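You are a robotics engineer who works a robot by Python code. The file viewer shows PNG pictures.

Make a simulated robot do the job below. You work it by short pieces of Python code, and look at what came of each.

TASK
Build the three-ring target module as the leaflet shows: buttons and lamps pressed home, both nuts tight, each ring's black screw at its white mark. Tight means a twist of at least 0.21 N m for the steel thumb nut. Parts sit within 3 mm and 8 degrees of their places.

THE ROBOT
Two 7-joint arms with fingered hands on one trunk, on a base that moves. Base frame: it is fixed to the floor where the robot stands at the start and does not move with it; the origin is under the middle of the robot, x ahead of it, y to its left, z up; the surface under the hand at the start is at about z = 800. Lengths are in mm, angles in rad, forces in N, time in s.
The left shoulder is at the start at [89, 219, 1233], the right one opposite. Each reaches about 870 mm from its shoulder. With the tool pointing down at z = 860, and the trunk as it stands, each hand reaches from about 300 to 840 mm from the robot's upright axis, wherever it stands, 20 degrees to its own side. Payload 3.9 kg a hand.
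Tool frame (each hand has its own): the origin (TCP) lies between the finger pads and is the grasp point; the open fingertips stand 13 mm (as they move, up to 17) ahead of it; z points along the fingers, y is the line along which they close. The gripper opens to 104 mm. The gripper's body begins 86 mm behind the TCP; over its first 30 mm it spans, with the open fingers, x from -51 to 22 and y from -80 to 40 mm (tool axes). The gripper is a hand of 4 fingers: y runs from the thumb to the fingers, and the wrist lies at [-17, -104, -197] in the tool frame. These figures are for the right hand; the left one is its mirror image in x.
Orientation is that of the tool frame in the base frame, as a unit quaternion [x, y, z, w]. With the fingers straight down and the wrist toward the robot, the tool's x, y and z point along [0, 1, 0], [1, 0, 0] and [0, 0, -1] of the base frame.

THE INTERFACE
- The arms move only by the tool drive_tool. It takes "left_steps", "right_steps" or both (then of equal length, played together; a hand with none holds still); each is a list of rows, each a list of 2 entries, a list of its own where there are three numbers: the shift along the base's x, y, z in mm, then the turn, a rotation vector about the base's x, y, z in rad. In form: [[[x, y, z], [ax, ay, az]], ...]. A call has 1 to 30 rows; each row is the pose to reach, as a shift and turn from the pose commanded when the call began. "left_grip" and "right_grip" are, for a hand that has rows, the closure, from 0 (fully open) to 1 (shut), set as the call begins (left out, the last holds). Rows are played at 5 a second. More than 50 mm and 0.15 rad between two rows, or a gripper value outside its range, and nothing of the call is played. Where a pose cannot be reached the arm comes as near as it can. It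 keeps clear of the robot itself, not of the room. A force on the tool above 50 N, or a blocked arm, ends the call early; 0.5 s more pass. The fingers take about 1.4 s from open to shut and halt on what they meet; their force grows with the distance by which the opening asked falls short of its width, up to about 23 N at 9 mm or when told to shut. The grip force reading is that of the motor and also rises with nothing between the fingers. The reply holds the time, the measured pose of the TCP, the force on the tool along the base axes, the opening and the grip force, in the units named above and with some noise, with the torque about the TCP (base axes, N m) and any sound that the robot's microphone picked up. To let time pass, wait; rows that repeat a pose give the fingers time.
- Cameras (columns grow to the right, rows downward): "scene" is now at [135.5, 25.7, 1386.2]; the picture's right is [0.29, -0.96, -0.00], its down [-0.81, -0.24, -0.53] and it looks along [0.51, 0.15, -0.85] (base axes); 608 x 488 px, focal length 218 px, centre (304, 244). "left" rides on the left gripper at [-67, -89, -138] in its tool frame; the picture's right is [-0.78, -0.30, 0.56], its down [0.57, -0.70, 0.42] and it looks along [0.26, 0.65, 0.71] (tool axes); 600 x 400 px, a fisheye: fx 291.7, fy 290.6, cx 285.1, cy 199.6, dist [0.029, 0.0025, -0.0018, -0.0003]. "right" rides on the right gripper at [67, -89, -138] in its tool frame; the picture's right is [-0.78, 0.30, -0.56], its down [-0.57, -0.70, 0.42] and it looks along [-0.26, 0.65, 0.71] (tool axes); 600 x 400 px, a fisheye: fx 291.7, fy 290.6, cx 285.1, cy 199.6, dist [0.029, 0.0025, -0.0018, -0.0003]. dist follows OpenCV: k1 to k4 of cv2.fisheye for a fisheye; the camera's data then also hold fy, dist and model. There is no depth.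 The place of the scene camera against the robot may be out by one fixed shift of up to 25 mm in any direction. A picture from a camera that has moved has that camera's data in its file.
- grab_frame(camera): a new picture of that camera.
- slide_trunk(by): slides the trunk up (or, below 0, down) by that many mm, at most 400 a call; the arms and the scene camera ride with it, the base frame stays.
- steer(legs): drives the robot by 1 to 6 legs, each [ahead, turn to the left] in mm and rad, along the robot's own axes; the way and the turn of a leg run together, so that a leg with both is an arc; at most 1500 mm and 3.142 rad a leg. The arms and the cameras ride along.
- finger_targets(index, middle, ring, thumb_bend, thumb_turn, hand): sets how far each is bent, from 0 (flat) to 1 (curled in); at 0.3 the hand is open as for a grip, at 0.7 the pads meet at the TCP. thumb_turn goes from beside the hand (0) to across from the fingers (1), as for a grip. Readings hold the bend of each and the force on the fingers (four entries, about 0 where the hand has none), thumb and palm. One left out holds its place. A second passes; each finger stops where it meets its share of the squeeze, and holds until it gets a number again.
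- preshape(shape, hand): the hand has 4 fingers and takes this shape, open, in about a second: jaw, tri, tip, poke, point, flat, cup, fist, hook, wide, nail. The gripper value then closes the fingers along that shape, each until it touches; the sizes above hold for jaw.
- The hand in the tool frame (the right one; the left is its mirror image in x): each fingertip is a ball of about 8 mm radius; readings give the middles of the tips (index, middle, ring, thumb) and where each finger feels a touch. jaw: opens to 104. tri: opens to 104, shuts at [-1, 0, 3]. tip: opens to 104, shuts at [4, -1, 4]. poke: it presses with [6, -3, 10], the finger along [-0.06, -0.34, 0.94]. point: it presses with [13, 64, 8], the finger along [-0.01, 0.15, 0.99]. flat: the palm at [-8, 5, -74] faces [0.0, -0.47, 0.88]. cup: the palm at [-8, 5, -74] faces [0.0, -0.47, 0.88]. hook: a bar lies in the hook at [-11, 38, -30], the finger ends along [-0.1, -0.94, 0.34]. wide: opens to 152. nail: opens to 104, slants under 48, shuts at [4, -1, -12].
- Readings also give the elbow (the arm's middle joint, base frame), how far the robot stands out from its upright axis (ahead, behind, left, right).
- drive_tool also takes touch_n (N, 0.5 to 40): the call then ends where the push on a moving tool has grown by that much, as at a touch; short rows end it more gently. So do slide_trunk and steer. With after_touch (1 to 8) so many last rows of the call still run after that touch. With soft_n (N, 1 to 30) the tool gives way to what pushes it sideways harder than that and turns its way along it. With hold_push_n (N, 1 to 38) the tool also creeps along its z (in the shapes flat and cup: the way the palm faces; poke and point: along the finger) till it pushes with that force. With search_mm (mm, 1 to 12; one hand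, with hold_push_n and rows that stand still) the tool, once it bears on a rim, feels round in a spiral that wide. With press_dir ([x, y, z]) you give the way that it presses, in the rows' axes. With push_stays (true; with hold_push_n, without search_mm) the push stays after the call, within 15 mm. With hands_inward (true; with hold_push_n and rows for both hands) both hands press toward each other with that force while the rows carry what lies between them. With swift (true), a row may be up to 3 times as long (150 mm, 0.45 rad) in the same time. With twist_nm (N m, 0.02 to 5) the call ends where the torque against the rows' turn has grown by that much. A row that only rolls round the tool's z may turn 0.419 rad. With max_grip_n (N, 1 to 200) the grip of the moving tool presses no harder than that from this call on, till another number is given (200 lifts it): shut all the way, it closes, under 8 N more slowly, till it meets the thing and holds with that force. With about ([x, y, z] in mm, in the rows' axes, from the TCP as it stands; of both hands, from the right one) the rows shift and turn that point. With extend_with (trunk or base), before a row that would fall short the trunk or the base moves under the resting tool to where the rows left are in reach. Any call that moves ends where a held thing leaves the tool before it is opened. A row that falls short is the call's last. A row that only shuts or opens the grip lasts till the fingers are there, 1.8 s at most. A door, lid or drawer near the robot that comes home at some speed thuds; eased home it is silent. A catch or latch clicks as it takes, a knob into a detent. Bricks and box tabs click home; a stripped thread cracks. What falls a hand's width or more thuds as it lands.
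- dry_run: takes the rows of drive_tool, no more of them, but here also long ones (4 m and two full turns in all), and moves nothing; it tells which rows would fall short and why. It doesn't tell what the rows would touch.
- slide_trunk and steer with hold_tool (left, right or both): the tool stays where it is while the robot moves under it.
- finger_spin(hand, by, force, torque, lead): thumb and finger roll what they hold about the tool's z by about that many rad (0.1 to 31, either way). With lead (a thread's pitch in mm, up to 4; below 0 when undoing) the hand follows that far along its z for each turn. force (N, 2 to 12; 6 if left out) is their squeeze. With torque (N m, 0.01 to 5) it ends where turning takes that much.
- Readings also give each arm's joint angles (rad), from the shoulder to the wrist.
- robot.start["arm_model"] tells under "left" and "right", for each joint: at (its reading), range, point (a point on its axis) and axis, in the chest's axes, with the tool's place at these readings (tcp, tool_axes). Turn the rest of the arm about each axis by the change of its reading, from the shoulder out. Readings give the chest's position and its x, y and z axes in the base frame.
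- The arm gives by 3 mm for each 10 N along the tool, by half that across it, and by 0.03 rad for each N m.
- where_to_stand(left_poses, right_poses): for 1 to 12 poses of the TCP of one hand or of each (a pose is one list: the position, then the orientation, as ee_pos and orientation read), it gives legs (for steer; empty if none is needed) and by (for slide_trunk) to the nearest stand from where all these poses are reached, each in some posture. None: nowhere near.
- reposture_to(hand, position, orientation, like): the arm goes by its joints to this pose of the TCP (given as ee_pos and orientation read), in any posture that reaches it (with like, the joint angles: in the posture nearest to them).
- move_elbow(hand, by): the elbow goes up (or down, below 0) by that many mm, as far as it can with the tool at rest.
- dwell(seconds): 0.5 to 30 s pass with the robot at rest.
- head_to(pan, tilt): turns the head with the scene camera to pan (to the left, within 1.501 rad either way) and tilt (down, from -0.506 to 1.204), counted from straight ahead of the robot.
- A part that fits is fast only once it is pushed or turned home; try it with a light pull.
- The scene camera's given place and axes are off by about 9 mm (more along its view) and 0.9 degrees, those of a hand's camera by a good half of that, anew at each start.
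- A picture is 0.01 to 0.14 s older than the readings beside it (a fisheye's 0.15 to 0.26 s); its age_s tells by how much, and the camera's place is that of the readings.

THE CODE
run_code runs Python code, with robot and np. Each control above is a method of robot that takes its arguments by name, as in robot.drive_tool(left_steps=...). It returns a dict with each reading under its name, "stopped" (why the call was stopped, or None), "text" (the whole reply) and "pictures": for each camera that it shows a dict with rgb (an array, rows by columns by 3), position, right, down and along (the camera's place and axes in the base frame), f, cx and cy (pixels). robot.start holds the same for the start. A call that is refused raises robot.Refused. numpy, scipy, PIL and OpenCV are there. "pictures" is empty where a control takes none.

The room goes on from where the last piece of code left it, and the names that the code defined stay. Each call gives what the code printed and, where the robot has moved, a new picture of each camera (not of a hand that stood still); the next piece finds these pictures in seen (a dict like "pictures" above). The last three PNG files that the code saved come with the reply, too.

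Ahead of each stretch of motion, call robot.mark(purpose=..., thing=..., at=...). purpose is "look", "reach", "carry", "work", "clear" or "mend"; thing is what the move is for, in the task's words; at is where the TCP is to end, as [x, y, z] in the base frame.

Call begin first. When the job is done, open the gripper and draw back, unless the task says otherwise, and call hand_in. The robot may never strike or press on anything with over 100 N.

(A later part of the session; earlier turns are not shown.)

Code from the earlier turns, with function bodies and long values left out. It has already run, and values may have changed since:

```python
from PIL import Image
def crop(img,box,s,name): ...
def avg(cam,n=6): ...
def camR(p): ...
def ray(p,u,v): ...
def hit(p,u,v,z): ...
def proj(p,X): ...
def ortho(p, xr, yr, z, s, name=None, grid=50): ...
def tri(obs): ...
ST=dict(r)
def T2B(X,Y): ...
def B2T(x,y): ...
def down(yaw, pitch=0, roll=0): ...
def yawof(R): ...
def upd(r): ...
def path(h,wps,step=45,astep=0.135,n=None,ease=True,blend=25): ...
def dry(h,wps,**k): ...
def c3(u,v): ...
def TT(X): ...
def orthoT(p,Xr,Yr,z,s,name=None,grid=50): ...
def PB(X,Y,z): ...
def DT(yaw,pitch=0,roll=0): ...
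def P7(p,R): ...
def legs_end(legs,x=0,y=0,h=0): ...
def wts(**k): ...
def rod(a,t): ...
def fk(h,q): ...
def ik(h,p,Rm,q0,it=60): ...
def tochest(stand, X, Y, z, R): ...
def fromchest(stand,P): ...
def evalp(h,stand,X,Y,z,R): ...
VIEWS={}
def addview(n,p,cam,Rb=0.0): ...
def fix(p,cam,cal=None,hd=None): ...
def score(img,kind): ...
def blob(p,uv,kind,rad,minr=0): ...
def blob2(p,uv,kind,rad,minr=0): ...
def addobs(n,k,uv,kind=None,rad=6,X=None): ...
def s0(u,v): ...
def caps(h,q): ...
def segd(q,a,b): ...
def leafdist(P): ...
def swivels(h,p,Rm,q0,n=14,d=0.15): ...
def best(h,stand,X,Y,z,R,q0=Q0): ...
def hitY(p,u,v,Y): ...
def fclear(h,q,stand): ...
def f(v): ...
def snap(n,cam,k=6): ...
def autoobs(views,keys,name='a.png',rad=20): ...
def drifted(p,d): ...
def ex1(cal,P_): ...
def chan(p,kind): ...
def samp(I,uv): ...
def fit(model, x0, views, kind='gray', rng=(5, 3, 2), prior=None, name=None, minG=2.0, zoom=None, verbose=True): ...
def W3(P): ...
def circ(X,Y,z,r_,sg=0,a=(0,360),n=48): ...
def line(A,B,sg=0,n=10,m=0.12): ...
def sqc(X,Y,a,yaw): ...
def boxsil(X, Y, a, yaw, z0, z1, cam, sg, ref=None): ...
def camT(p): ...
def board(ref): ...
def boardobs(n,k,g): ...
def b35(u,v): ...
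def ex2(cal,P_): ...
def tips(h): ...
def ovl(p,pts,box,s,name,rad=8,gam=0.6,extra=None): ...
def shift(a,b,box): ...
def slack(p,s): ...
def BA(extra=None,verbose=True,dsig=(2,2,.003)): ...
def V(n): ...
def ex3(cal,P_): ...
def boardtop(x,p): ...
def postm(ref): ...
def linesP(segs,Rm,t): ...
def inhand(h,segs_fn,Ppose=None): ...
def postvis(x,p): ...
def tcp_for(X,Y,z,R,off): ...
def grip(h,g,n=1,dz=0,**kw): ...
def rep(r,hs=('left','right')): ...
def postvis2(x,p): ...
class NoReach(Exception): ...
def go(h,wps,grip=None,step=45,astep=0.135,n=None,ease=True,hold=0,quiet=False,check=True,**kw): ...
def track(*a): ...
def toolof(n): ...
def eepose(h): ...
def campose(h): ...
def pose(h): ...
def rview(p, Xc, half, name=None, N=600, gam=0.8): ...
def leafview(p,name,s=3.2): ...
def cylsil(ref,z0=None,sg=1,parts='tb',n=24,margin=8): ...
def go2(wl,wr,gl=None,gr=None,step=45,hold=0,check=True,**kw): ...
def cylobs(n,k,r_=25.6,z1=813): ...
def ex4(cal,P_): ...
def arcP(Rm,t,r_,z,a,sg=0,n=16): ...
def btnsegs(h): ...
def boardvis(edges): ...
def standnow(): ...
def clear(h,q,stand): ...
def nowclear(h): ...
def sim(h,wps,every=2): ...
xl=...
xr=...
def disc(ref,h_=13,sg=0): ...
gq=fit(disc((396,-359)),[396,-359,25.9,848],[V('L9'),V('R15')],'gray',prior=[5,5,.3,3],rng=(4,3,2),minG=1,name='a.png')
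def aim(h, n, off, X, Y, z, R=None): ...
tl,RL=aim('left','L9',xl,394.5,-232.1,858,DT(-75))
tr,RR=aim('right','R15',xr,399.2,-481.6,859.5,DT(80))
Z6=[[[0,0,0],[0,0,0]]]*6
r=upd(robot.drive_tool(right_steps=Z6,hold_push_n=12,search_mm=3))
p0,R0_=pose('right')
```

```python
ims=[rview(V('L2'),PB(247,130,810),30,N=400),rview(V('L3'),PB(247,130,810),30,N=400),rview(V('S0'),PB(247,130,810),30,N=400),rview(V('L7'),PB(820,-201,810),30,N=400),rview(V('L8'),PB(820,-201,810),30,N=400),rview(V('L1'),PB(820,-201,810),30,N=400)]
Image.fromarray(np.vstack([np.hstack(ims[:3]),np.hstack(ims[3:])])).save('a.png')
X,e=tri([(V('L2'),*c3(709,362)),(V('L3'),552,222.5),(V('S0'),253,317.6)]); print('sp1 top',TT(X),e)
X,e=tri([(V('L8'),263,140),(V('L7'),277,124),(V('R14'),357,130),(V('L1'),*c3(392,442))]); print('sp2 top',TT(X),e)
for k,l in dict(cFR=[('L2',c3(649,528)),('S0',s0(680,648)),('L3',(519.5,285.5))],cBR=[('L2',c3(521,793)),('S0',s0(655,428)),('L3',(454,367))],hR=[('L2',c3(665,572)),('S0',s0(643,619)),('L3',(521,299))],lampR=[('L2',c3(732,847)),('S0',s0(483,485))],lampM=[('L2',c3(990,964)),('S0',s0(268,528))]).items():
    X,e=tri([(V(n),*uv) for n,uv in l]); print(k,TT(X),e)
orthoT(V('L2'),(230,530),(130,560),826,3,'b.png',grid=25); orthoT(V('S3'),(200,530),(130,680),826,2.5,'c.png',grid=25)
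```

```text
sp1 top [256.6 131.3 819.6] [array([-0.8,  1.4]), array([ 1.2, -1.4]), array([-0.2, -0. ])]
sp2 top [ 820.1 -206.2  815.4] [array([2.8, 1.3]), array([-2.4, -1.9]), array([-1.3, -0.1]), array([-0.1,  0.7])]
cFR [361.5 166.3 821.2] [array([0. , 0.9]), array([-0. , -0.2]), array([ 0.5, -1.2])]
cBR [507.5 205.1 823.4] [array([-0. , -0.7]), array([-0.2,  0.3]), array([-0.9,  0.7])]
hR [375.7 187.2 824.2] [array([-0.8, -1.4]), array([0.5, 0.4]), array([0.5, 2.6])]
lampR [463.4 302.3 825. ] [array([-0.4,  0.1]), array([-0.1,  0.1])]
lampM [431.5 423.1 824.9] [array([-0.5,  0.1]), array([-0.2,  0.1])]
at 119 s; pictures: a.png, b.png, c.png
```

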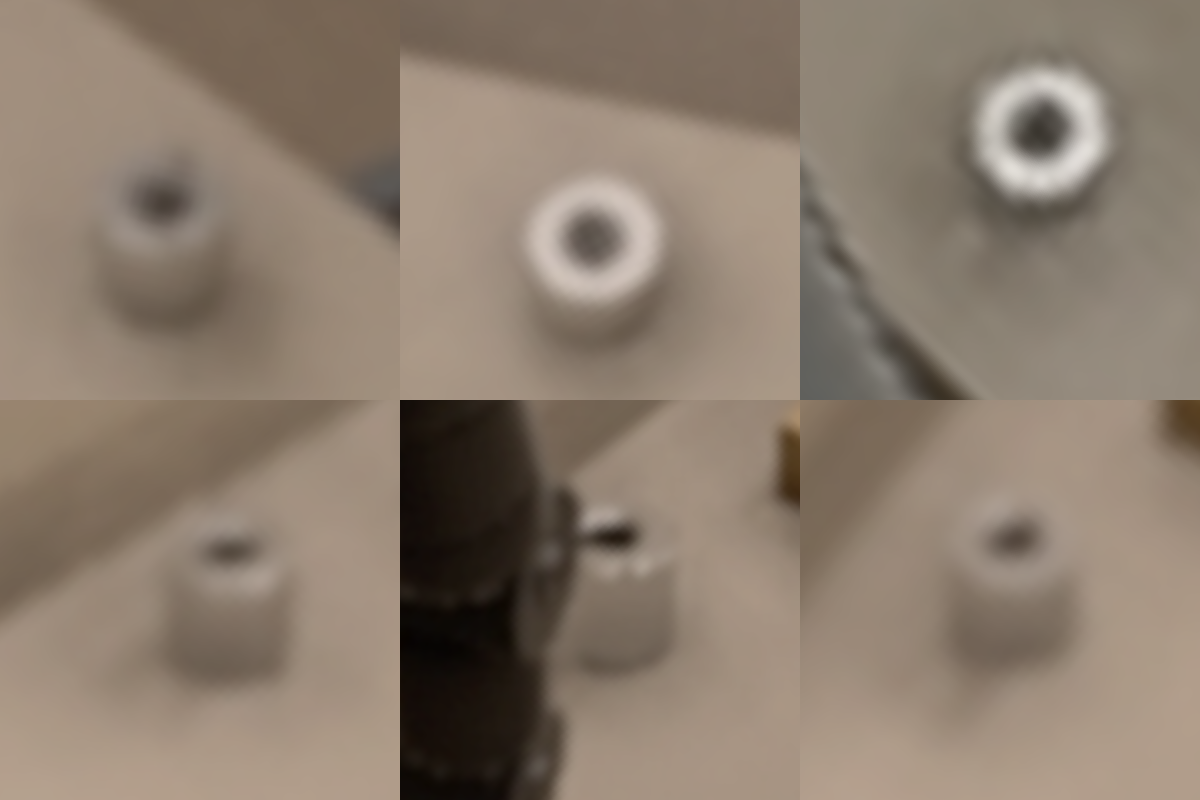

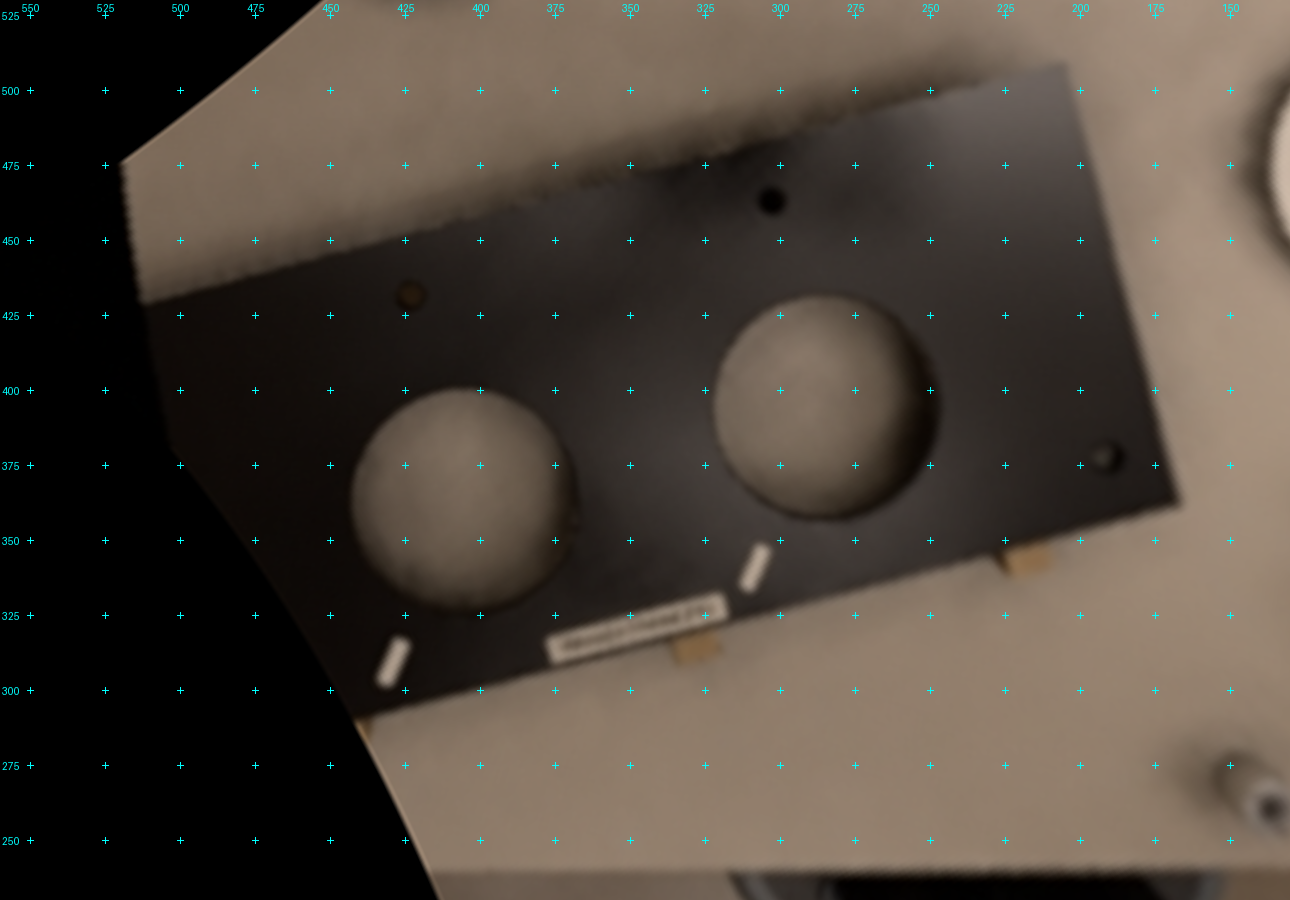

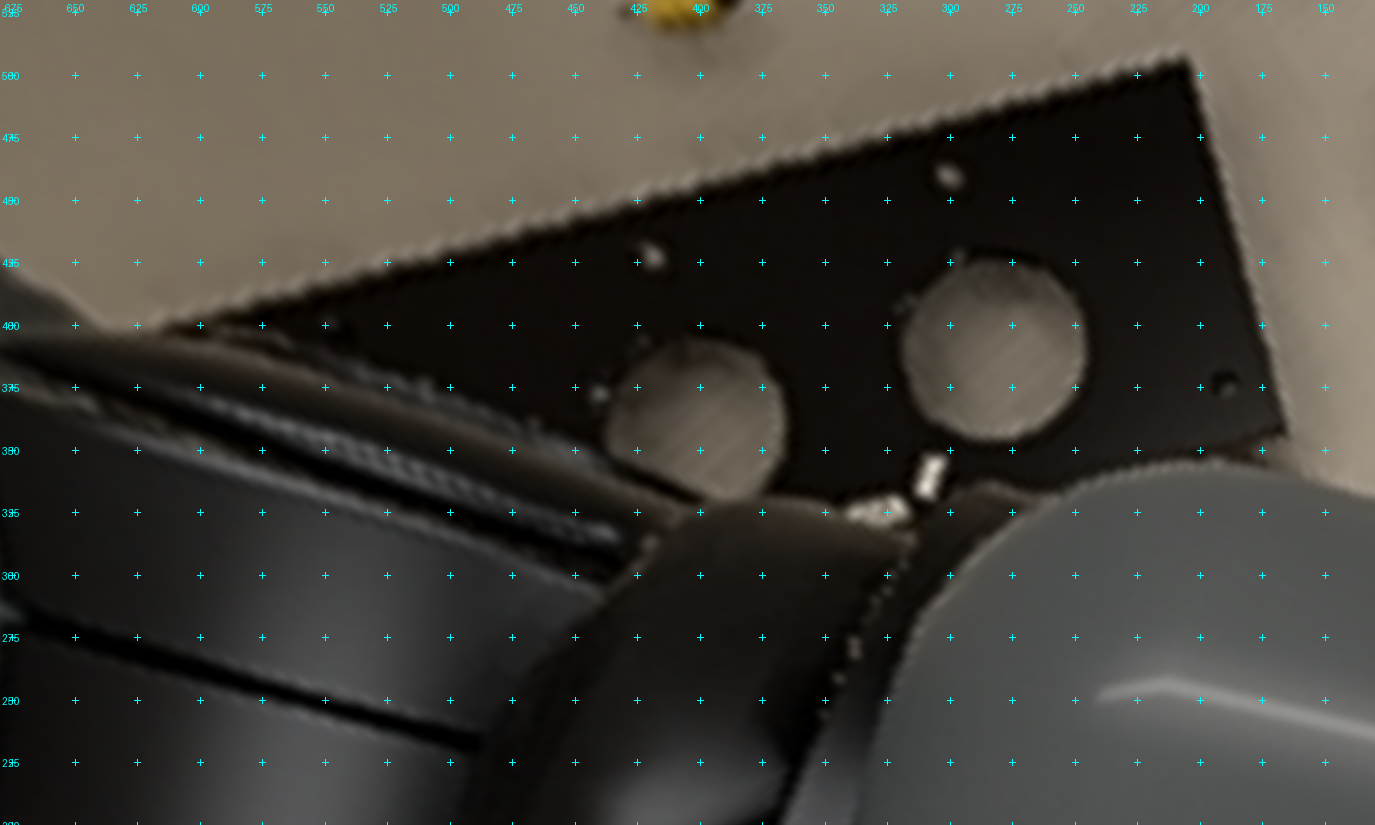

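```python
robot.mark(purpose='clear',thing='black buttons',at=PB(394,-235,900).round().tolist())
Z=[[[0,0,0],[0,0,0]]]
r=upd(robot.drive_tool(left_steps=Z,right_steps=Z,left_grip=0.40,right_grip=0.40))
pl,_=pose('left'); pr,_=pose('right'); RL=DT(-75); g=tcp_for(256.6,131.3,816,RL,[0,0.5])
robot.mark(purpose='reach',thing='spacer 1',at=g.round().tolist())
r=go2([(pl+[0,0,45],None),(PB(410,-60,915),DT(-80)),(PB(330,110,912),RL),(g+[0,0,70],RL),(g+[0,0,25],RL)],[(pr+[0,0,50],None),(PB(480,-690,950),DT(85))],hold=2)
snap('L10','left'); VIEWS['L10']['stand']=None
def tube(ref,ro=None):
    def m(x,p):
        X,Y,r_,z1,ri=x; c=camT(p); a=np.degrees(np.arctan2(c[1]-ref[1],c[0]-ref[0])); u=np.array([-np.sin(np.radians(a)),np.cos(np.radians(a))])*r_
        return [circ(X,Y,z1,ri,1,n=20),circ(X,Y,800,r_,0,(a-70,a+70),14),circ(X,Y,z1,r_,0,(a+100,a+260),14)]
    return m
x=fit(tube((256.6,131.3)),[256.6,131.3,9.5,820,4],[V('L10')],'gray',prior=[5,5,1,1,1],rng=(4,3,2),minG=1,name='a.png')
snap('S8','scene'); crop(VIEWS['S8']['p']['rgb'],(200,240,400,340),6,'b.png')
```

```text
t 125.5 stopped: None
  left T [255.7 132.7 841.4] yawT -75.1 tiltT [ 0.  -0.1] F [-0.1 -0.8 -0.2] Tq [ 0.02 -0.01 -0.01] gap 62.0 gf 0.0 [0.1, 0.1, 0.1, 0.0, 0.0, 0.0]
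  right T [ 480.8 -690.3  948.4] yawT 84.8 tiltT [-0.1 -0. ] F [ 0.4 -0.3  0.5] Tq [-0.02 -0.03  0.  ] gap 62.4 gf 0.1 [0.0, 0.0, 0.1, 0.0, 0.0, 0.1]
fit [256.25 135.26   9.61 819.99   5.09] n [48] med 0.15
at 126 s; pictures: scene, right, left, a.png, b.png
```

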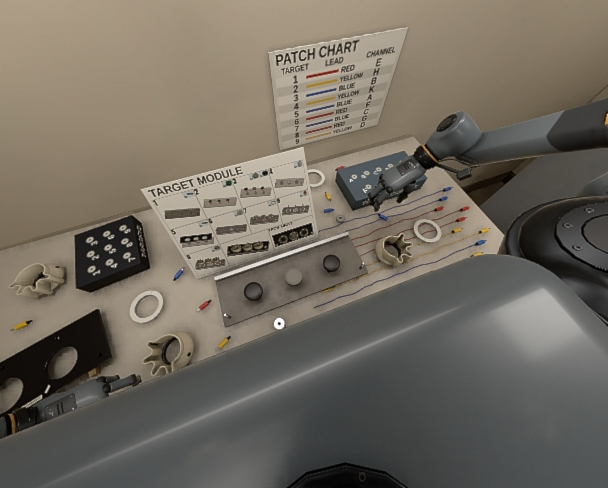

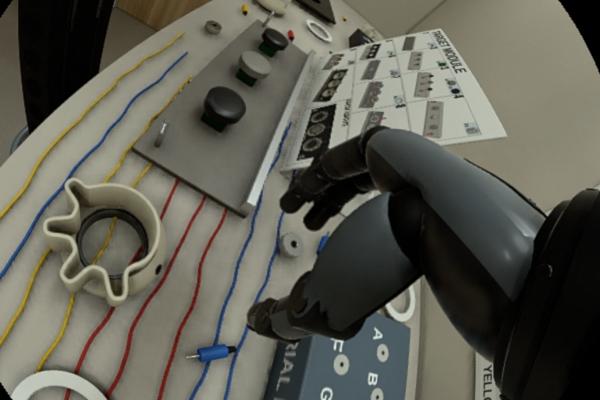

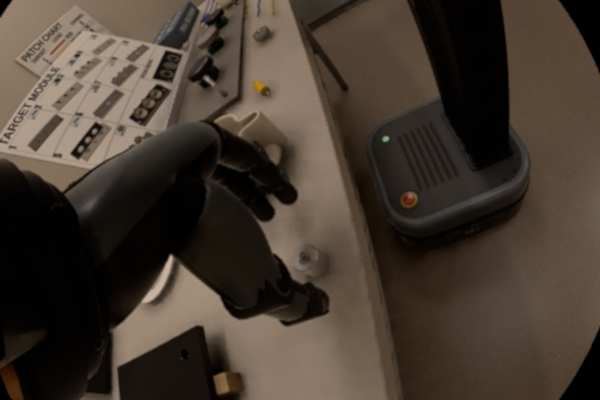

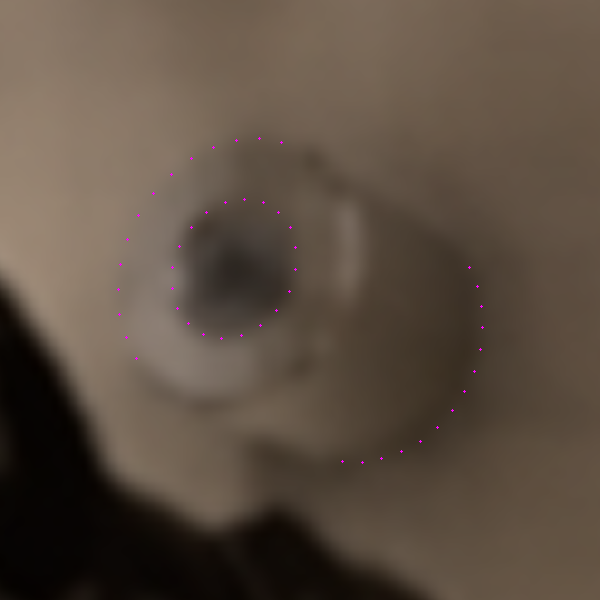

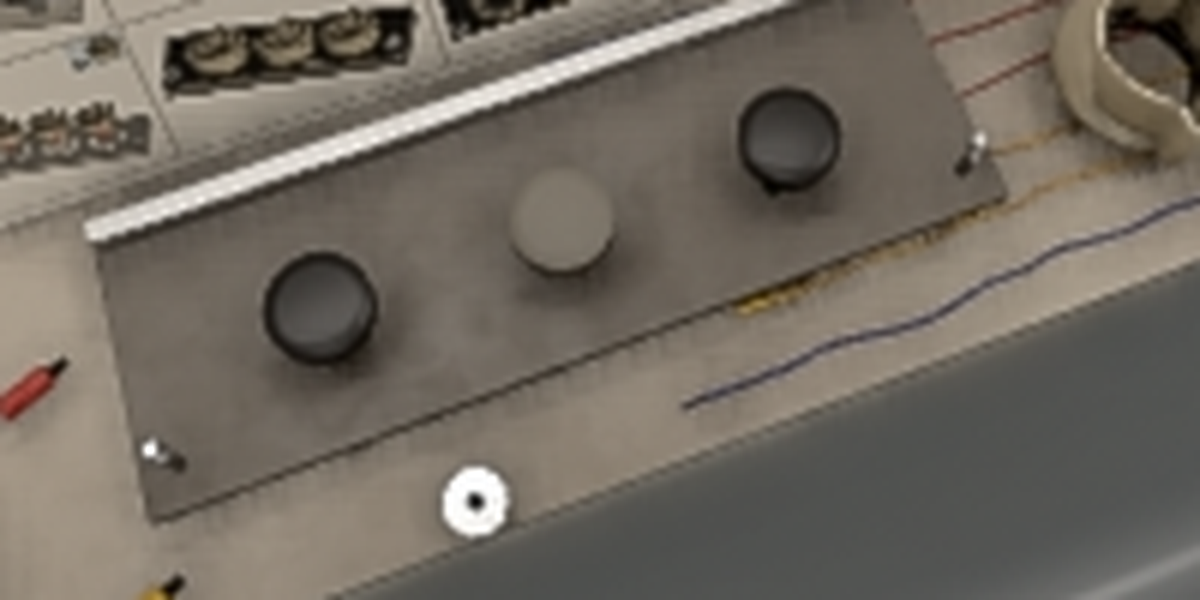

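```python
g,_=aim('left','L10',[0.7,0,0],256.3,135.2,815.5,RL)
r=go('left',[(g+[0,0,10],RL),(g,RL)],grip=0.68,step=10,ease=False)
r=grip('left',1.0,max_grip_n=8)
if ST['left_finger_force']<5: r=grip('left',1.0,n=2)
p0,_=pose('left'); zg=p0[2]; tgt=tcp_for(354,-144.8,884,RL,[0.7,0.5])
robot.mark(purpose='carry',thing='spacer 1',at=PB(354,-145,829).round().tolist())
r=go('left',[(p0+[0,0,60],None),(PB(330,110,915),RL),(PB(395,-10,915),DT(-80)),(PB(370,-125,905),DT(-82)),(tgt,DT(-82))],hold=2)
snap('L11','left'); VIEWS['L11']['stand']=None; print(ST['left_fingertips'],ST['left_joint angles'])
ovl(V('L11'),[PB(354,-144.8,855),PB(354,-144.8,812)],(240,200,370,310),8,'a.png',rad=0)
```

```text
t 126.6 stopped: None
  left T [255.4 133.4 816.1] yawT -75.1 tiltT [ 0.1 -0.1] F [ 0.   0.  -0.6] Tq [-0.01 -0.02 -0.01] gap 37.5 gf 0.2 [0.0, 0.0, 0.0, 0.0, 0.1, 0.1]
t 128.1 stopped: None
  left T [255.3 133.6 816.1] yawT -75.1 tiltT [ 0.1 -0.1] F [ 0.3 -0.2  0.5] Tq [-0.01 -0.02  0.06] gap 12.7 gf 5.6 [0.6, 1.1, 0.0, 0.0, 1.8, 0.1]
  tips [[-8.2, 11.8, 4.2], [11.7, 12.9, 4.2], [29.7, -6.5, -54.0], [0.2, -18.5, 3.5]]
t 130.9 stopped: None
  left T [ 352.2 -144.3  882.8] yawT -81.9 tiltT [-0.   0.5] F [-0.  -0.1 -0.8] Tq [0.01 0.02 0.01] gap 11.5 gf 7.6 [2.4, 6.4, 0.0, 0.0, 8.2, 0.0]
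[[-8.2, 11.8, 4.2], [11.7, 12.9, 4.2], [29.7, -5.1, -64.1], [-0.8, -15.3, 4.2]] [-0.522, 0.599, -0.297, 2.452, 0.887, -1.34, -0.946]
at 131 s; pictures: scene, left, a.png
```

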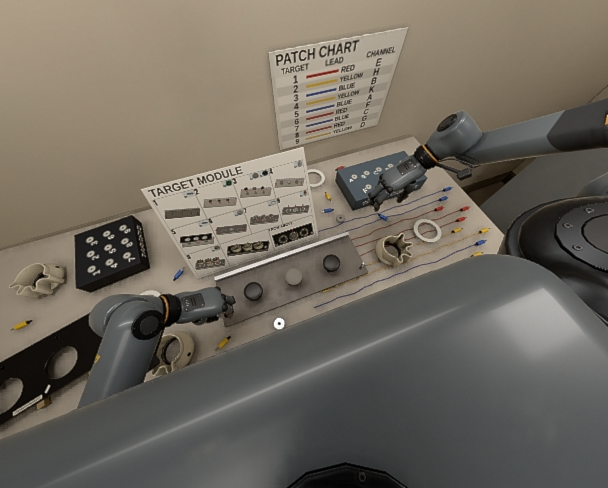

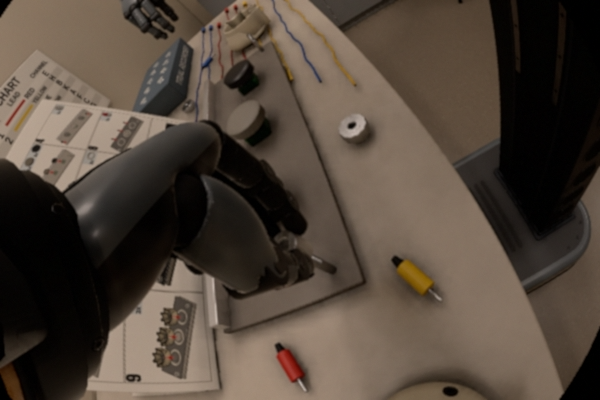

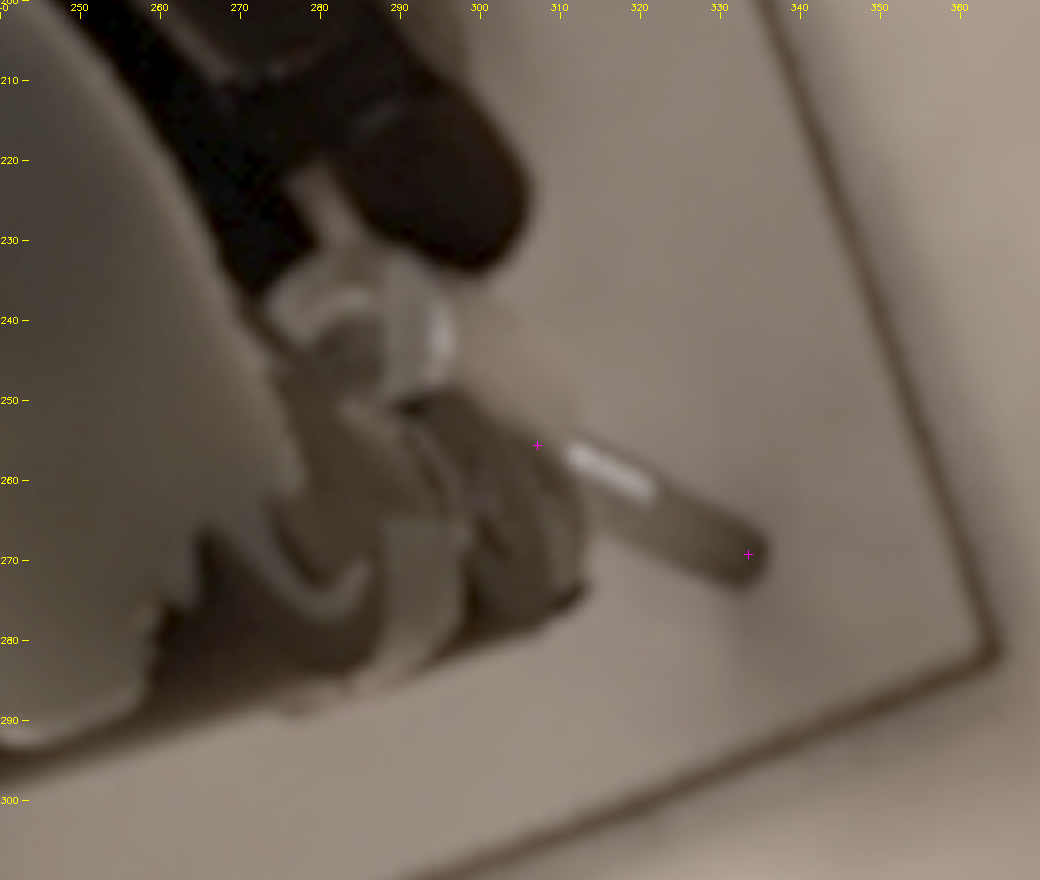

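```python
print(TT(ST['left_elbow']))
def studm(ref,zs=(814,835),sg=1):
    def m(x,p):
        X,Y,r_,z0=x; c=camT(p); a=np.degrees(np.arctan2(c[1]-ref[1],c[0]-ref[0])); u=np.array([-np.sin(np.radians(a)),np.cos(np.radians(a))])*r_
        return [circ(X,Y,z0,r_,sg,(a-75,a+75),12),line([X+u[0],Y+u[1],zs[0]],[X+u[0],Y+u[1],zs[1]],sg,m=0),line([X-u[0],Y-u[1],zs[1]],[X-u[0],Y-u[1],zs[0]],sg,m=0)]
    return m
xs=fit(studm((355,-145),(814,828)),[355,-145,4,812],[V('L11')],'gray',prior=[4,4,1,.01],rng=(3,2),minG=1,name='a.png')
def spsegs(h):
    def f(Rm,t,x):
        return [arcP(Rm,t,5.1,0,(60,210),0,14),arcP(Rm,t,9.6,0,(70,130),0,8),arcP(Rm,t,9.6,0,(165,215),0,8)]
    return f
p=V('L11'); p0,R0_=toolof('L11')
def tool_hit(n,u,v,z):
    p=V(n); p0,R0_=toolof(n); o=R0_.inv().apply(p['position']-p0); d=R0_.inv().apply(ray(p,u,v)); return o+d*(z-o[2])/d[2]
print(tool_hit('L11',283,244.5,-4))
xq=fit(inhand('left',spsegs('left'),toolof('L11')),[*tool_hit('L11',283,244.5,-4),0,0,0],[p],'gray',prior=[2,2,.3,.1,.1,.01],rng=(2.5,2),minG=1,name='b.png',zoom=12)
im=VIEWS['L11']['p']['rgb'].astype(float); sub=im[215:290,260:345]; sub=np.clip((sub-sub.min())/(np.percentile(sub,99)-sub.min()),0,1)
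Image.fromarray((sub*255).astype(np.uint8)).resize((85*12,75*12),Image.BICUBIC).save('c.png')
```

```text
[  20.8   70.  1085.8]
fit [ 355.35 -145.07    3.76  812.  ] n [32] med 0.09
[ 0.822 -1.506 -4.   ]
fit [ 2.11 -1.38 -3.97  0.01 -0.01  0.  ] n [23] med 0.33
at 131 s; pictures: a.png, b.png, c.png
```

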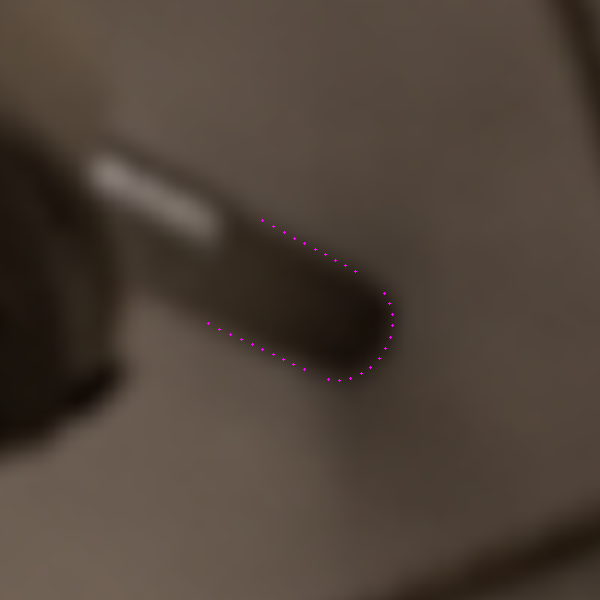

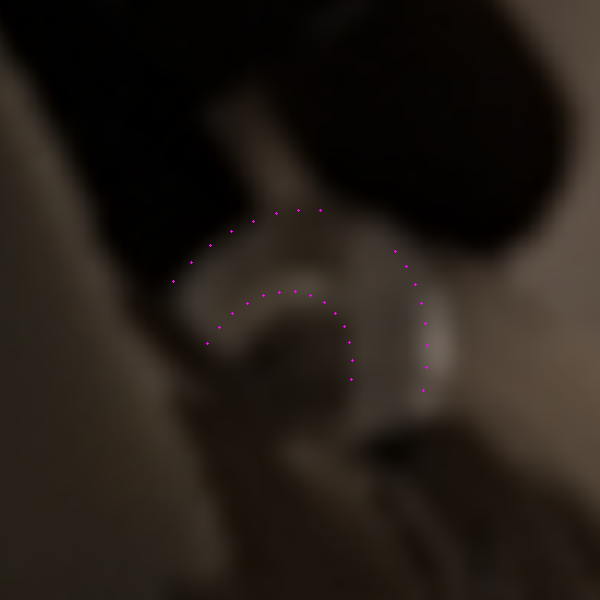

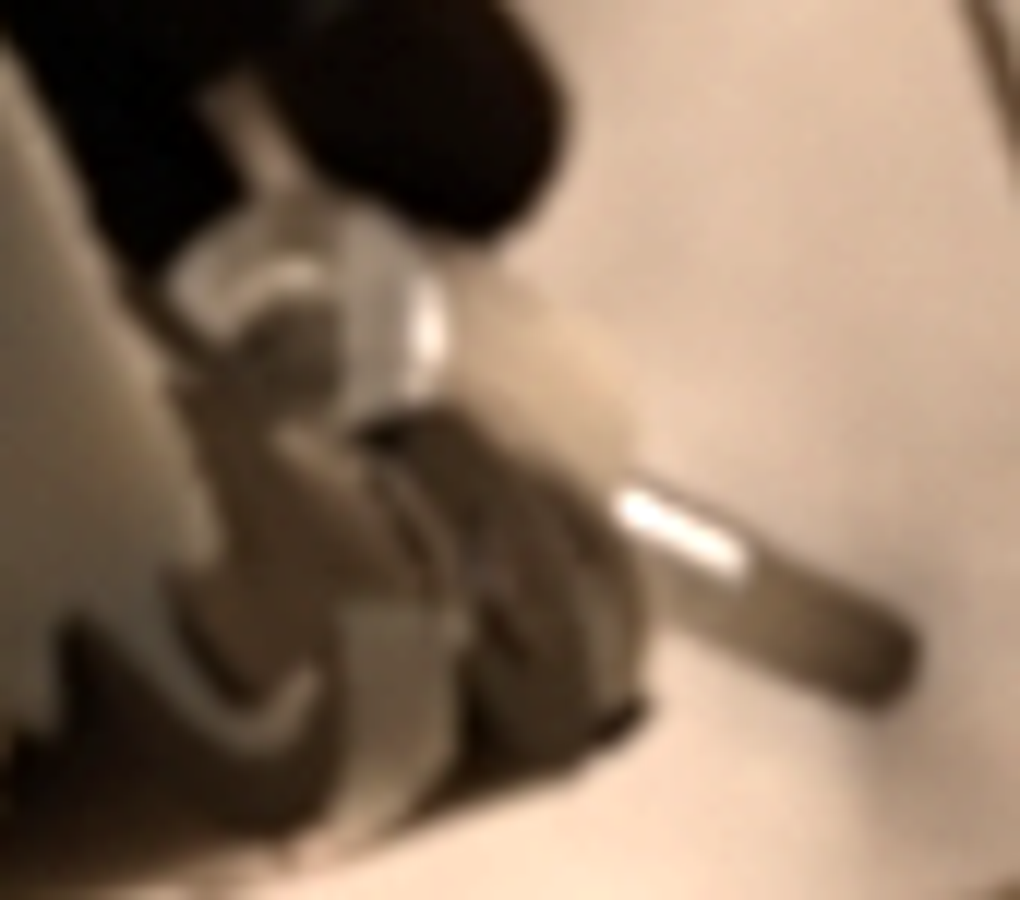

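```python
p0,R0_=toolof('L11'); ovl(V('L11'),[],(260,215,345,290),10,'a.png',extra=[arcP(R0_,p0+R0_.apply([1.5,-1.2,0]),9.6,z,(0,360),n=40)[0] for z in(-4,16)])
t1,RL=aim('left','L11',[1.4,-1.2,16],355.2,-145.0,877,DT(-82))
r=go('left',[(t1,RL)],step=6,ease=False)
p0,R0_=pose('left'); e=t1-p0; print(e)
r=go('left',[(np.r_[t1[:2],870],RL),(np.r_[t1[:2],824],RL)],step=5,ease=False,touch_n=3)
```

```text
t 131.7 stopped: None
  left T [ 354.2 -146.   876.3] yawT -81.9 tiltT [-0.2  0.1] F [-0.6 -0.   0.7] Tq [0.05 0.02 0.02] gap 11.6 gf 7.7 [2.4, 6.4, 0.1, 0.1, 8.2, 0.1]
[-0.07  -0.382  0.661]
t 133.6 stopped: stopped in row 7 (left hand): the force on the tool changed by as much as was asked; the commanded pose now lies on the row's line, as far along as the tool got
  left T [ 354.  -146.8  850.5] yawT -81.8 tiltT [ 0.2 -0.1] F [-2.6  1.6 -0.6] Tq [-0.02 -0.01  0.  ] gap 12.7 gf 8.0 [2.2, 5.2, 0.0, 0.1, 8.7, 0.1]
at 134 s; pictures: scene, left, a.png
```

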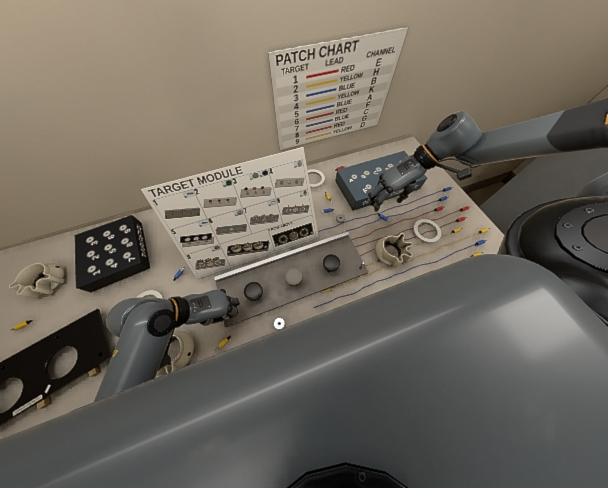

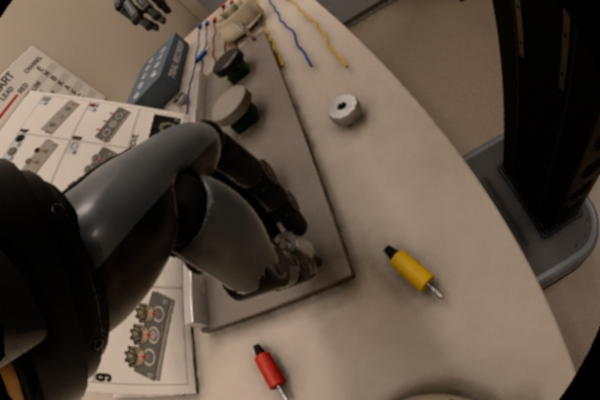

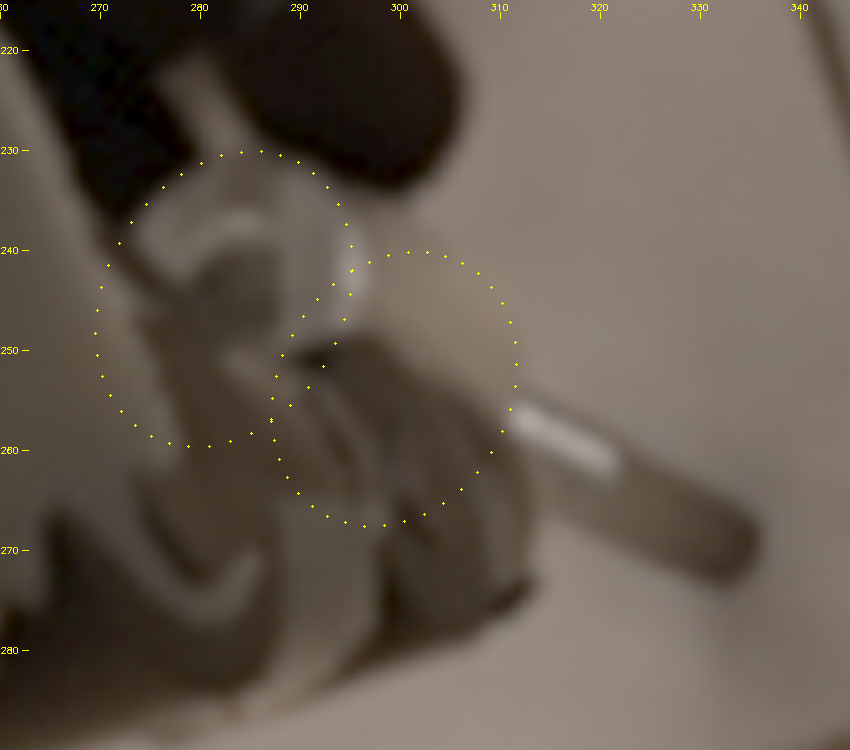

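```python
p0,R0_=pose('left'); q=p0+np.r_[T2B(-1.0,0.6),0]
r=go('left',[(q+[0,0,-3],None),(np.r_[q[:2],824],None)],step=5,ease=False,touch_n=5)
```

```text
t 135.6 stopped: stopped in row 6 (left hand): the force on the tool changed by as much as was asked; the commanded pose now lies on the row's line, as far along as the tool got
  left T [ 354.3 -146.4  827.2] yawT -81.9 tiltT [ 0.3 -0.2] F [-1.6 -1.7  1.1] Tq [ 0.   -0.03 -0.08] gap 12.7 gf 8.2 [2.7, 6.9, 0.0, 0.1, 7.8, 0.0]
at 136 s; pictures: scene, left
```

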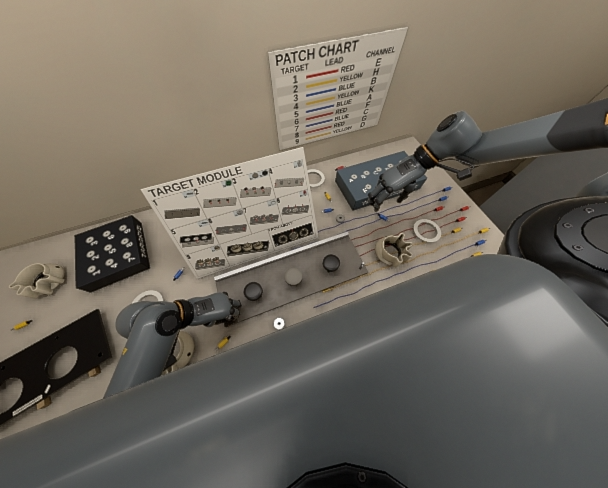

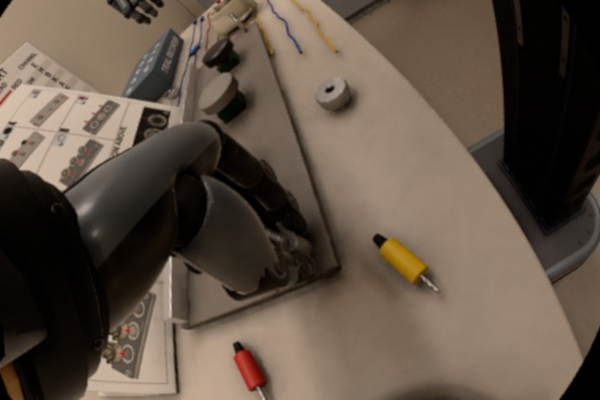

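```python
X,e=tri([(V('R14'),433.5,337),(V('R1'),178,48),(V('L1'),*c3(279,155)),(V('L8'),216,7.5)]); print('chart BL',TT(X),e)
X,e=tri([(V('R1'),178,48),(V('R0'),292,43),(V('L1'),*c3(279,155))]); print('chart BL',TT(X),e)
X,e=tri([(V('R1'),482,91),(V('R0'),490,54),(V('R10'),360,67)][:2]); print('chart TR',TT(X),e)
def caps(h,q):
    p,R,pts,ax=fk(h,q); sg=1 if h=='right' else -1
    W5=pts[4]+ax[4]*((pts[5]-pts[4])@ax[4]); T=lambda x,y,z: p+R@np.array([sg*x,y,z])
    return [('upper',pts[2],pts[3],52),('fore1',pts[3],pts[4],52),('fore2',pts[4],W5,46),('wr',W5,pts[5],40),('wr2',pts[5],T(-17,-62,-140),36),('palm',T(-14,-45,-115),T(-14,5,-72),35),('ringf',T(-40,20,-75),T(-37,20,-28),11),('mid',T(-12,45,-30),T(-11,20,4),10),('thumb',T(0,-45,-70),T(0,-20,0),13),('cam',T(67,-89,-138),T(72,-100,-150),18),('brk',T(67,-100,-150),T(10,-80,-160),12)]
WALL=868
for st in [(195,-301,0,1300),(215,-301,0,1320)]:
  for yaw in (-80,-90,-97):
    for roll in (8,12,16):
        p_,Rm=tochest(st,820,-203,816,DT(yaw,0,roll)); qs=swivels('left',p_,Rm,[1.1,0.9,-1.7,1.2,2.4,-0.55,-1.3],6,0.2)
        l=sorted([(int(fromchest(st,fk('left',q)[2][3])[2]),clear('left',q,st)) for q in qs],key=lambda a:-a[1][0][1]-0.3*a[1][1][1]); print(st[0],yaw,roll,l[0] if l else None)
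```

```text
chart BL [ 869.4 -471.6  899.4] [array([1. , 2.7]), array([-0.7, -0. ]), array([-0.2,  1.2]), array([ 0.3, -1.8])]
chart BL [ 863.5 -505.8  902.2] [array([12.9, 10.2]), array([-16.7,  -9.2]), array([ 1.8, -7.6])]
chart TR [ 850.4 -878.  1197.1] [array([-0.5,  1.2]), array([ 0.3, -0.8])]
195 -80 8 (1236, [('ringf/W', 1), ('palm/W', 8), ('fore2/L', 12)])
195 -80 12 (1246, [('ringf/W', 3), ('fore2/L', 4), ('cam/L', 4)])
195 -80 16 (1268, [('cam/L', -4), ('ringf/W', 6), ('brk/L', 6)])
195 -90 8 (1220, [('ringf/W', 4), ('palm/W', 9), ('wr2/W', 14)])
195 -90 12 (1236, [('ringf/W', 6), ('palm/W', 14), ('fore2/L', 19)])
195 -90 16 (1262, [('ringf/W', 9), ('cam/L', 11), ('palm/W', 19)])
195 -97 8 (1210, [('wr/W', 6), ('ringf/W', 7), ('wr2/W', 7)])
195 -97 12 (1215, [('ringf/W', 9), ('palm/W', 14), ('fore2/L', 15)])
195 -97 16 (1239, [('ringf/W', 11), ('palm/W', 19), ('fore2/L', 23)])
215 -80 8 (1251, [('ringf/W', 1), ('palm/W', 8), ('cam/L', 14)])
215 -80 12 (1261, [('ringf/W', 3), ('cam/L', 4), ('fore2/L', 9)])
215 -80 16 (1277, [('cam/L', -4), ('ringf/W', 6), ('brk/L', 6)])
215 -90 8 (1234, [('ringf/W', 4), ('palm/W', 9), ('wr2/W', 14)])
215 -90 12 (1239, [('ringf/W', 6), ('palm/W', 14), ('fore2/L', 18)])
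215 -90 16 (1273, [('ringf/W', 9), ('cam/L', 11), ('palm/W', 19)])
215 -97 8 (1224, [('wr/W', 6), ('ringf/W', 7), ('wr2/W', 7)])
215 -97 12 (1229, [('ringf/W', 9), ('palm/W', 14), ('wr2/W', 16)])
215 -97 16 (1243, [('ringf/W', 11), ('palm/W', 19), ('fore2/L', 23)])
at 136 s; pictures: none, as the robot has not moved
```

```python
robot.mark(purpose='clear',thing='spacer 1',at=PB(354,-146,885).round().tolist())
r=grip('left',0.68)
p0,_=pose('left')
robot.mark(purpose='reach',thing='spacer 2',at=PB(820,-203,816).round().tolist())
r=go('left',[(p0+[0,0,55],None),(PB(430,-60,900),DT(-80)),(PB(560,45,920),DT(-75))])
nowclear('left')
r=upd(robot.steer(legs=[[130,0]])); rep(r); print(standnow()); nowclear('left'); nowclear('right')
RS=DT(-92,0,12)
w=[(PB(785,10,915),DT(-85,0,6)),(PB(803,-120,885),RS),(PB(808,-203,860),RS),(PB(820,-203,816),RS)]
sim('left',w)
```

```text
t 137.0 stopped: None
  left T [ 354.5 -145.3  826.1] yawT -81.8 tiltT [ 0.2 -0.2] F [ 0.2 -0.1 -0.3] Tq [0.02 0.02 0.01] gap 32.2 gf 0.0 [0.0, 0.0, 0.1, 0.1, 0.0, 0.1]
  tips [[-9.3, 23.7, 3.9], [11.1, 24.6, 3.9], [29.9, -8.1, -55.2], [-0.2, -25.8, 2.7]]
t 139.3 stopped: None
  left T [557.7  44.8 920.8] yawT -75.4 tiltT [-0.4 -0.2] F [-0.1  0.5 -0.1] Tq [ 0.01 -0.    0.02] gap 32.4 gf 0.0 [0.1, 0.0, 0.0, 0.0, 0.0, 0.1]
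left [0.091, 0.752, 0.038, 1.723, 1.37, -1.541, -1.143] elbow [ 200.8  117.  1096. ] [('mid/L', 65), ('thumb/B0', 66), ('mid/B0', 69)]
t 140.7 stopped: None
  left T [685.5  45.5 921.2] yawT -75.1 tiltT [ 0.  -0.2] F [ 0.2 -0.3  0.1] Tq [ 0.02 -0.01  0.01] gap 32.4 gf 0.1 [0.0, 0.1, 0.1, 0.0, 0.0, 0.0]
  right T [ 610.  -690.1  949.8] yawT 85.0 tiltT [-0. -0.] F [ 0.2 -0.5  0.7] Tq [-0.02 -0.02 -0.01] gap 62.4 gf 0.1 [0.0, 0.1, 0.1, 0.0, 0.0, 0.1]
(np.float64(200.261165605826), np.float64(-300.3665186904092), np.float64(-0.12733497658164694), 1303.4)
left [0.086, 0.752, 0.04, 1.728, 1.367, -1.538, -1.145] elbow [ 327.7  115.2 1097.2] [('thumb/B0', 55), ('mid/B0', 65), ('mid/L', 71)]
right [1.22, 1.712, -2.04, 1.644, -0.407, 0.895, 1.011] elbow [ 351.3 -803.2 1364.8] [('mid/B1', 70), ('thumb/B1', 71), ('ringf/B1', 101)]
[712.5  35.9 919.5] True [ 0.18  0.73 -0.02  1.65  1.35 -1.53 -1.19] 1097 [('thumb/B0', 55), ('mid/L', 71), ('mid/B0', 71)]
[766.4  16.6 916.2] True [ 0.37  0.69 -0.12  1.46  1.33 -1.51 -1.31] 1106 [('ringf/W', 53), ('palm/W', 58), ('thumb/B0', 59)]
[790.  -26.3 906.6] True [ 0.43  0.63 -0.19  1.41  1.28 -1.46 -1.35] 1103 [('ringf/W', 33), ('palm/W', 38), ('wr2/W', 47)]
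[797.7 -81.7 893.8] True [ 0.45  0.55 -0.27  1.43  1.22 -1.39 -1.35] 1093 [('ringf/W', 27), ('palm/W', 34), ('fore2/L', 36)]
[ 804.  -136.9  879.9] True [ 0.48  0.47 -0.35  1.41  1.16 -1.32 -1.33] 1086 [('fore2/L', -5), ('ringf/W', 23), ('cam/L', 26)]
[ 807.3 -191.8  863.4] True [ 0.51  0.38 -0.42  1.36  1.09 -1.25 -1.28] 1081 [('fore2/L', -28), ('cam/L', 15), ('ringf/W', 20)]
[ 820. -203.  816.] True [ 0.58  0.3  -0.46  1.12  1.1  -1.15 -1.4 ] 1086 [('fore2/L', -46), ('ringf/W', 7), ('palm/W', 14)]
at 141 s; pictures: scene, right, left
```

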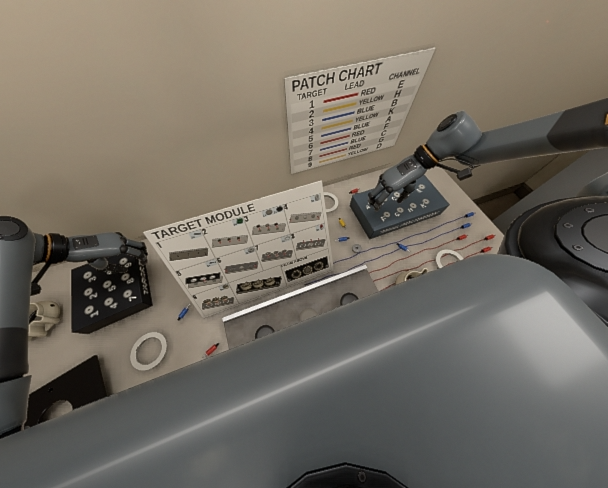

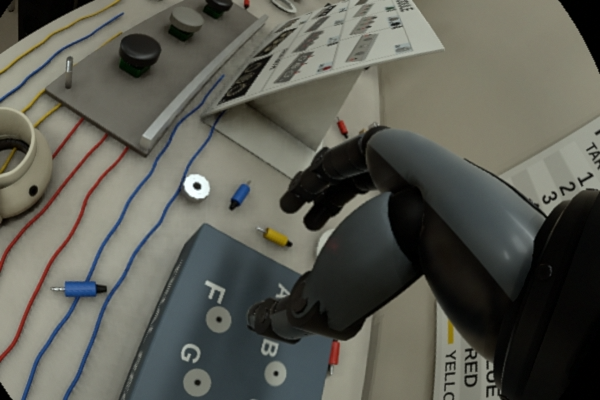

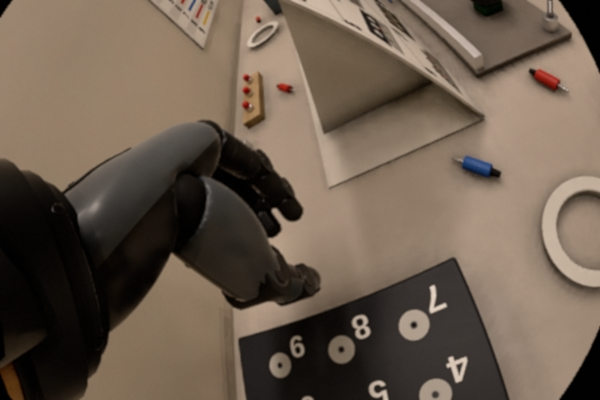

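```python
r=upd(robot.move_elbow(hand='left',by=260)); rep(r,('left',)); nowclear('left')
sim('left',w)
```

```text
t 143.6 stopped: None
  left T [688.3  46.4 920.8] yawT -75.1 tiltT [ 0.  -0.1] F [0.3 0.6 0.5] Tq [ 0.   -0.02  0.01] gap 32.4 gf 0.0 [0.0, 0.0, 0.1, 0.1, 0.0, 0.0]
left [1.328, 1.496, -1.868, 1.677, 2.581, -0.712, -1.55] elbow [ 420.   178.9 1355.3] [('thumb/B0', 56), ('mid/B0', 66), ('mid/L', 69)]
[714.9  36.4 919.2] True [ 1.32  1.42 -1.83  1.59  2.59 -0.74 -1.58] 1345 [('thumb/B0', 55), ('mid/B0', 71), ('mid/L', 73)]
[768.2  16.3 916. ] True [ 1.3   1.25 -1.77  1.39  2.59 -0.8  -1.66] 1324 [('ringf/W', 52), ('palm/W', 56), ('fore2/W', 58)]
[790.2 -27.7 906.3] True [ 1.3   1.14 -1.75  1.36  2.56 -0.75 -1.66] 1314 [('ringf/W', 32), ('palm/W', 38), ('fore2/W', 43)]
[797.8 -82.7 893.6] True [ 1.32  1.05 -1.77  1.39  2.52 -0.65 -1.64] 1307 [('ringf/W', 27), ('palm/W', 34), ('wr2/W', 42)]
[ 804.1 -137.6  879.7] True [ 1.34  0.94 -1.79  1.39  2.48 -0.56 -1.59] 1298 [('ringf/W', 23), ('cam/L', 25), ('palm/W', 30)]
[ 807.3 -192.1  863.3] True [ 1.35  0.8  -1.83  1.34  2.46 -0.49 -1.5 ] 1287 [('cam/L', 15), ('ringf/W', 20), ('brk/L', 26)]
[ 820. -203.  816.] True [ 1.23  0.65 -1.74  1.11  2.45 -0.54 -1.59] 1240 [('ringf/W', 7), ('palm/W', 14), ('wr2/W', 22)]
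at 144 s; pictures: scene
```

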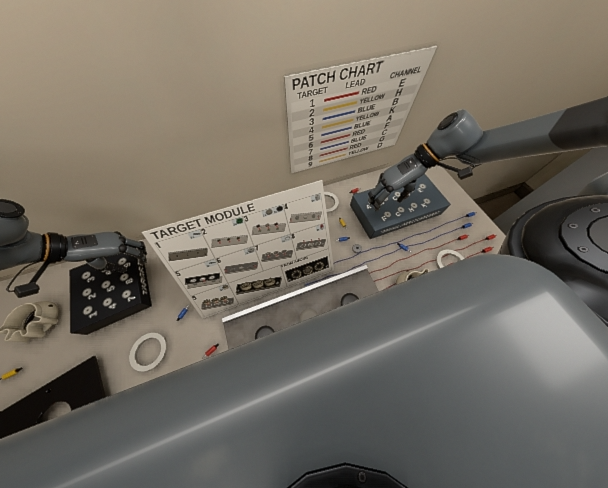

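```python
r=go('left',[(PB(785,10,915),DT(-85,0,6)),(PB(803,-120,880),RS)],step=32)
nowclear('left'); c=clear('left',ST['left_joint angles'],standnow())
if c[0][1]>15 and ST['left_elbow'][2]>1265:
    r=go('left',[(PB(814,-200,846),RS)],step=20,hold=2,touch_n=5); nowclear('left')
    snap('L12','left'); VIEWS['L12']['stand']=None
    x=fit(tube((820,-201)),[820,-201,9.6,820,5.1],[V('L12')],'gray',prior=[5,5,.2,.2,.3],rng=(6,4,3,2),minG=1,name='a.png',zoom=10)
```

```text
t 146.0 stopped: None
  left T [ 803.6 -120.7  879.2] yawT -91.7 tiltT [11.6 -0.5] F [-0.2 -0.6 -0.3] Tq [-0.02 -0.01  0.  ] gap 32.4 gf 0.0 [0.1, 0.1, 0.1, 0.0, 0.0, 0.0]
left [1.222, 0.972, -1.656, 1.382, 2.351, -0.616, -1.548] elbow [ 524.1   92.4 1284.2] [('ringf/W', 23), ('palm/W', 30), ('cam/L', 36)]
t 150.2 stopped: None
  left T [ 812.6 -200.4  846.1] yawT -92.2 tiltT [12.2 -0.2] F [ 0.2 -0.4 -0.3] Tq [-0.01  0.02  0.01] gap 32.4 gf 0.0 [0.0, 0.1, 0.0, 0.0, 0.0, 0.0]
left [1.243, 0.752, -1.709, 1.278, 2.297, -0.515, -1.442] elbow [ 550.1   38.8 1260.8] [('ringf/W', 14), ('cam/L', 19), ('palm/W', 22)]
fit [ 819.82 -204.25    9.89  819.08    4.05] n [45] med 0.25
at 150 s; pictures: scene, left, a.png
```

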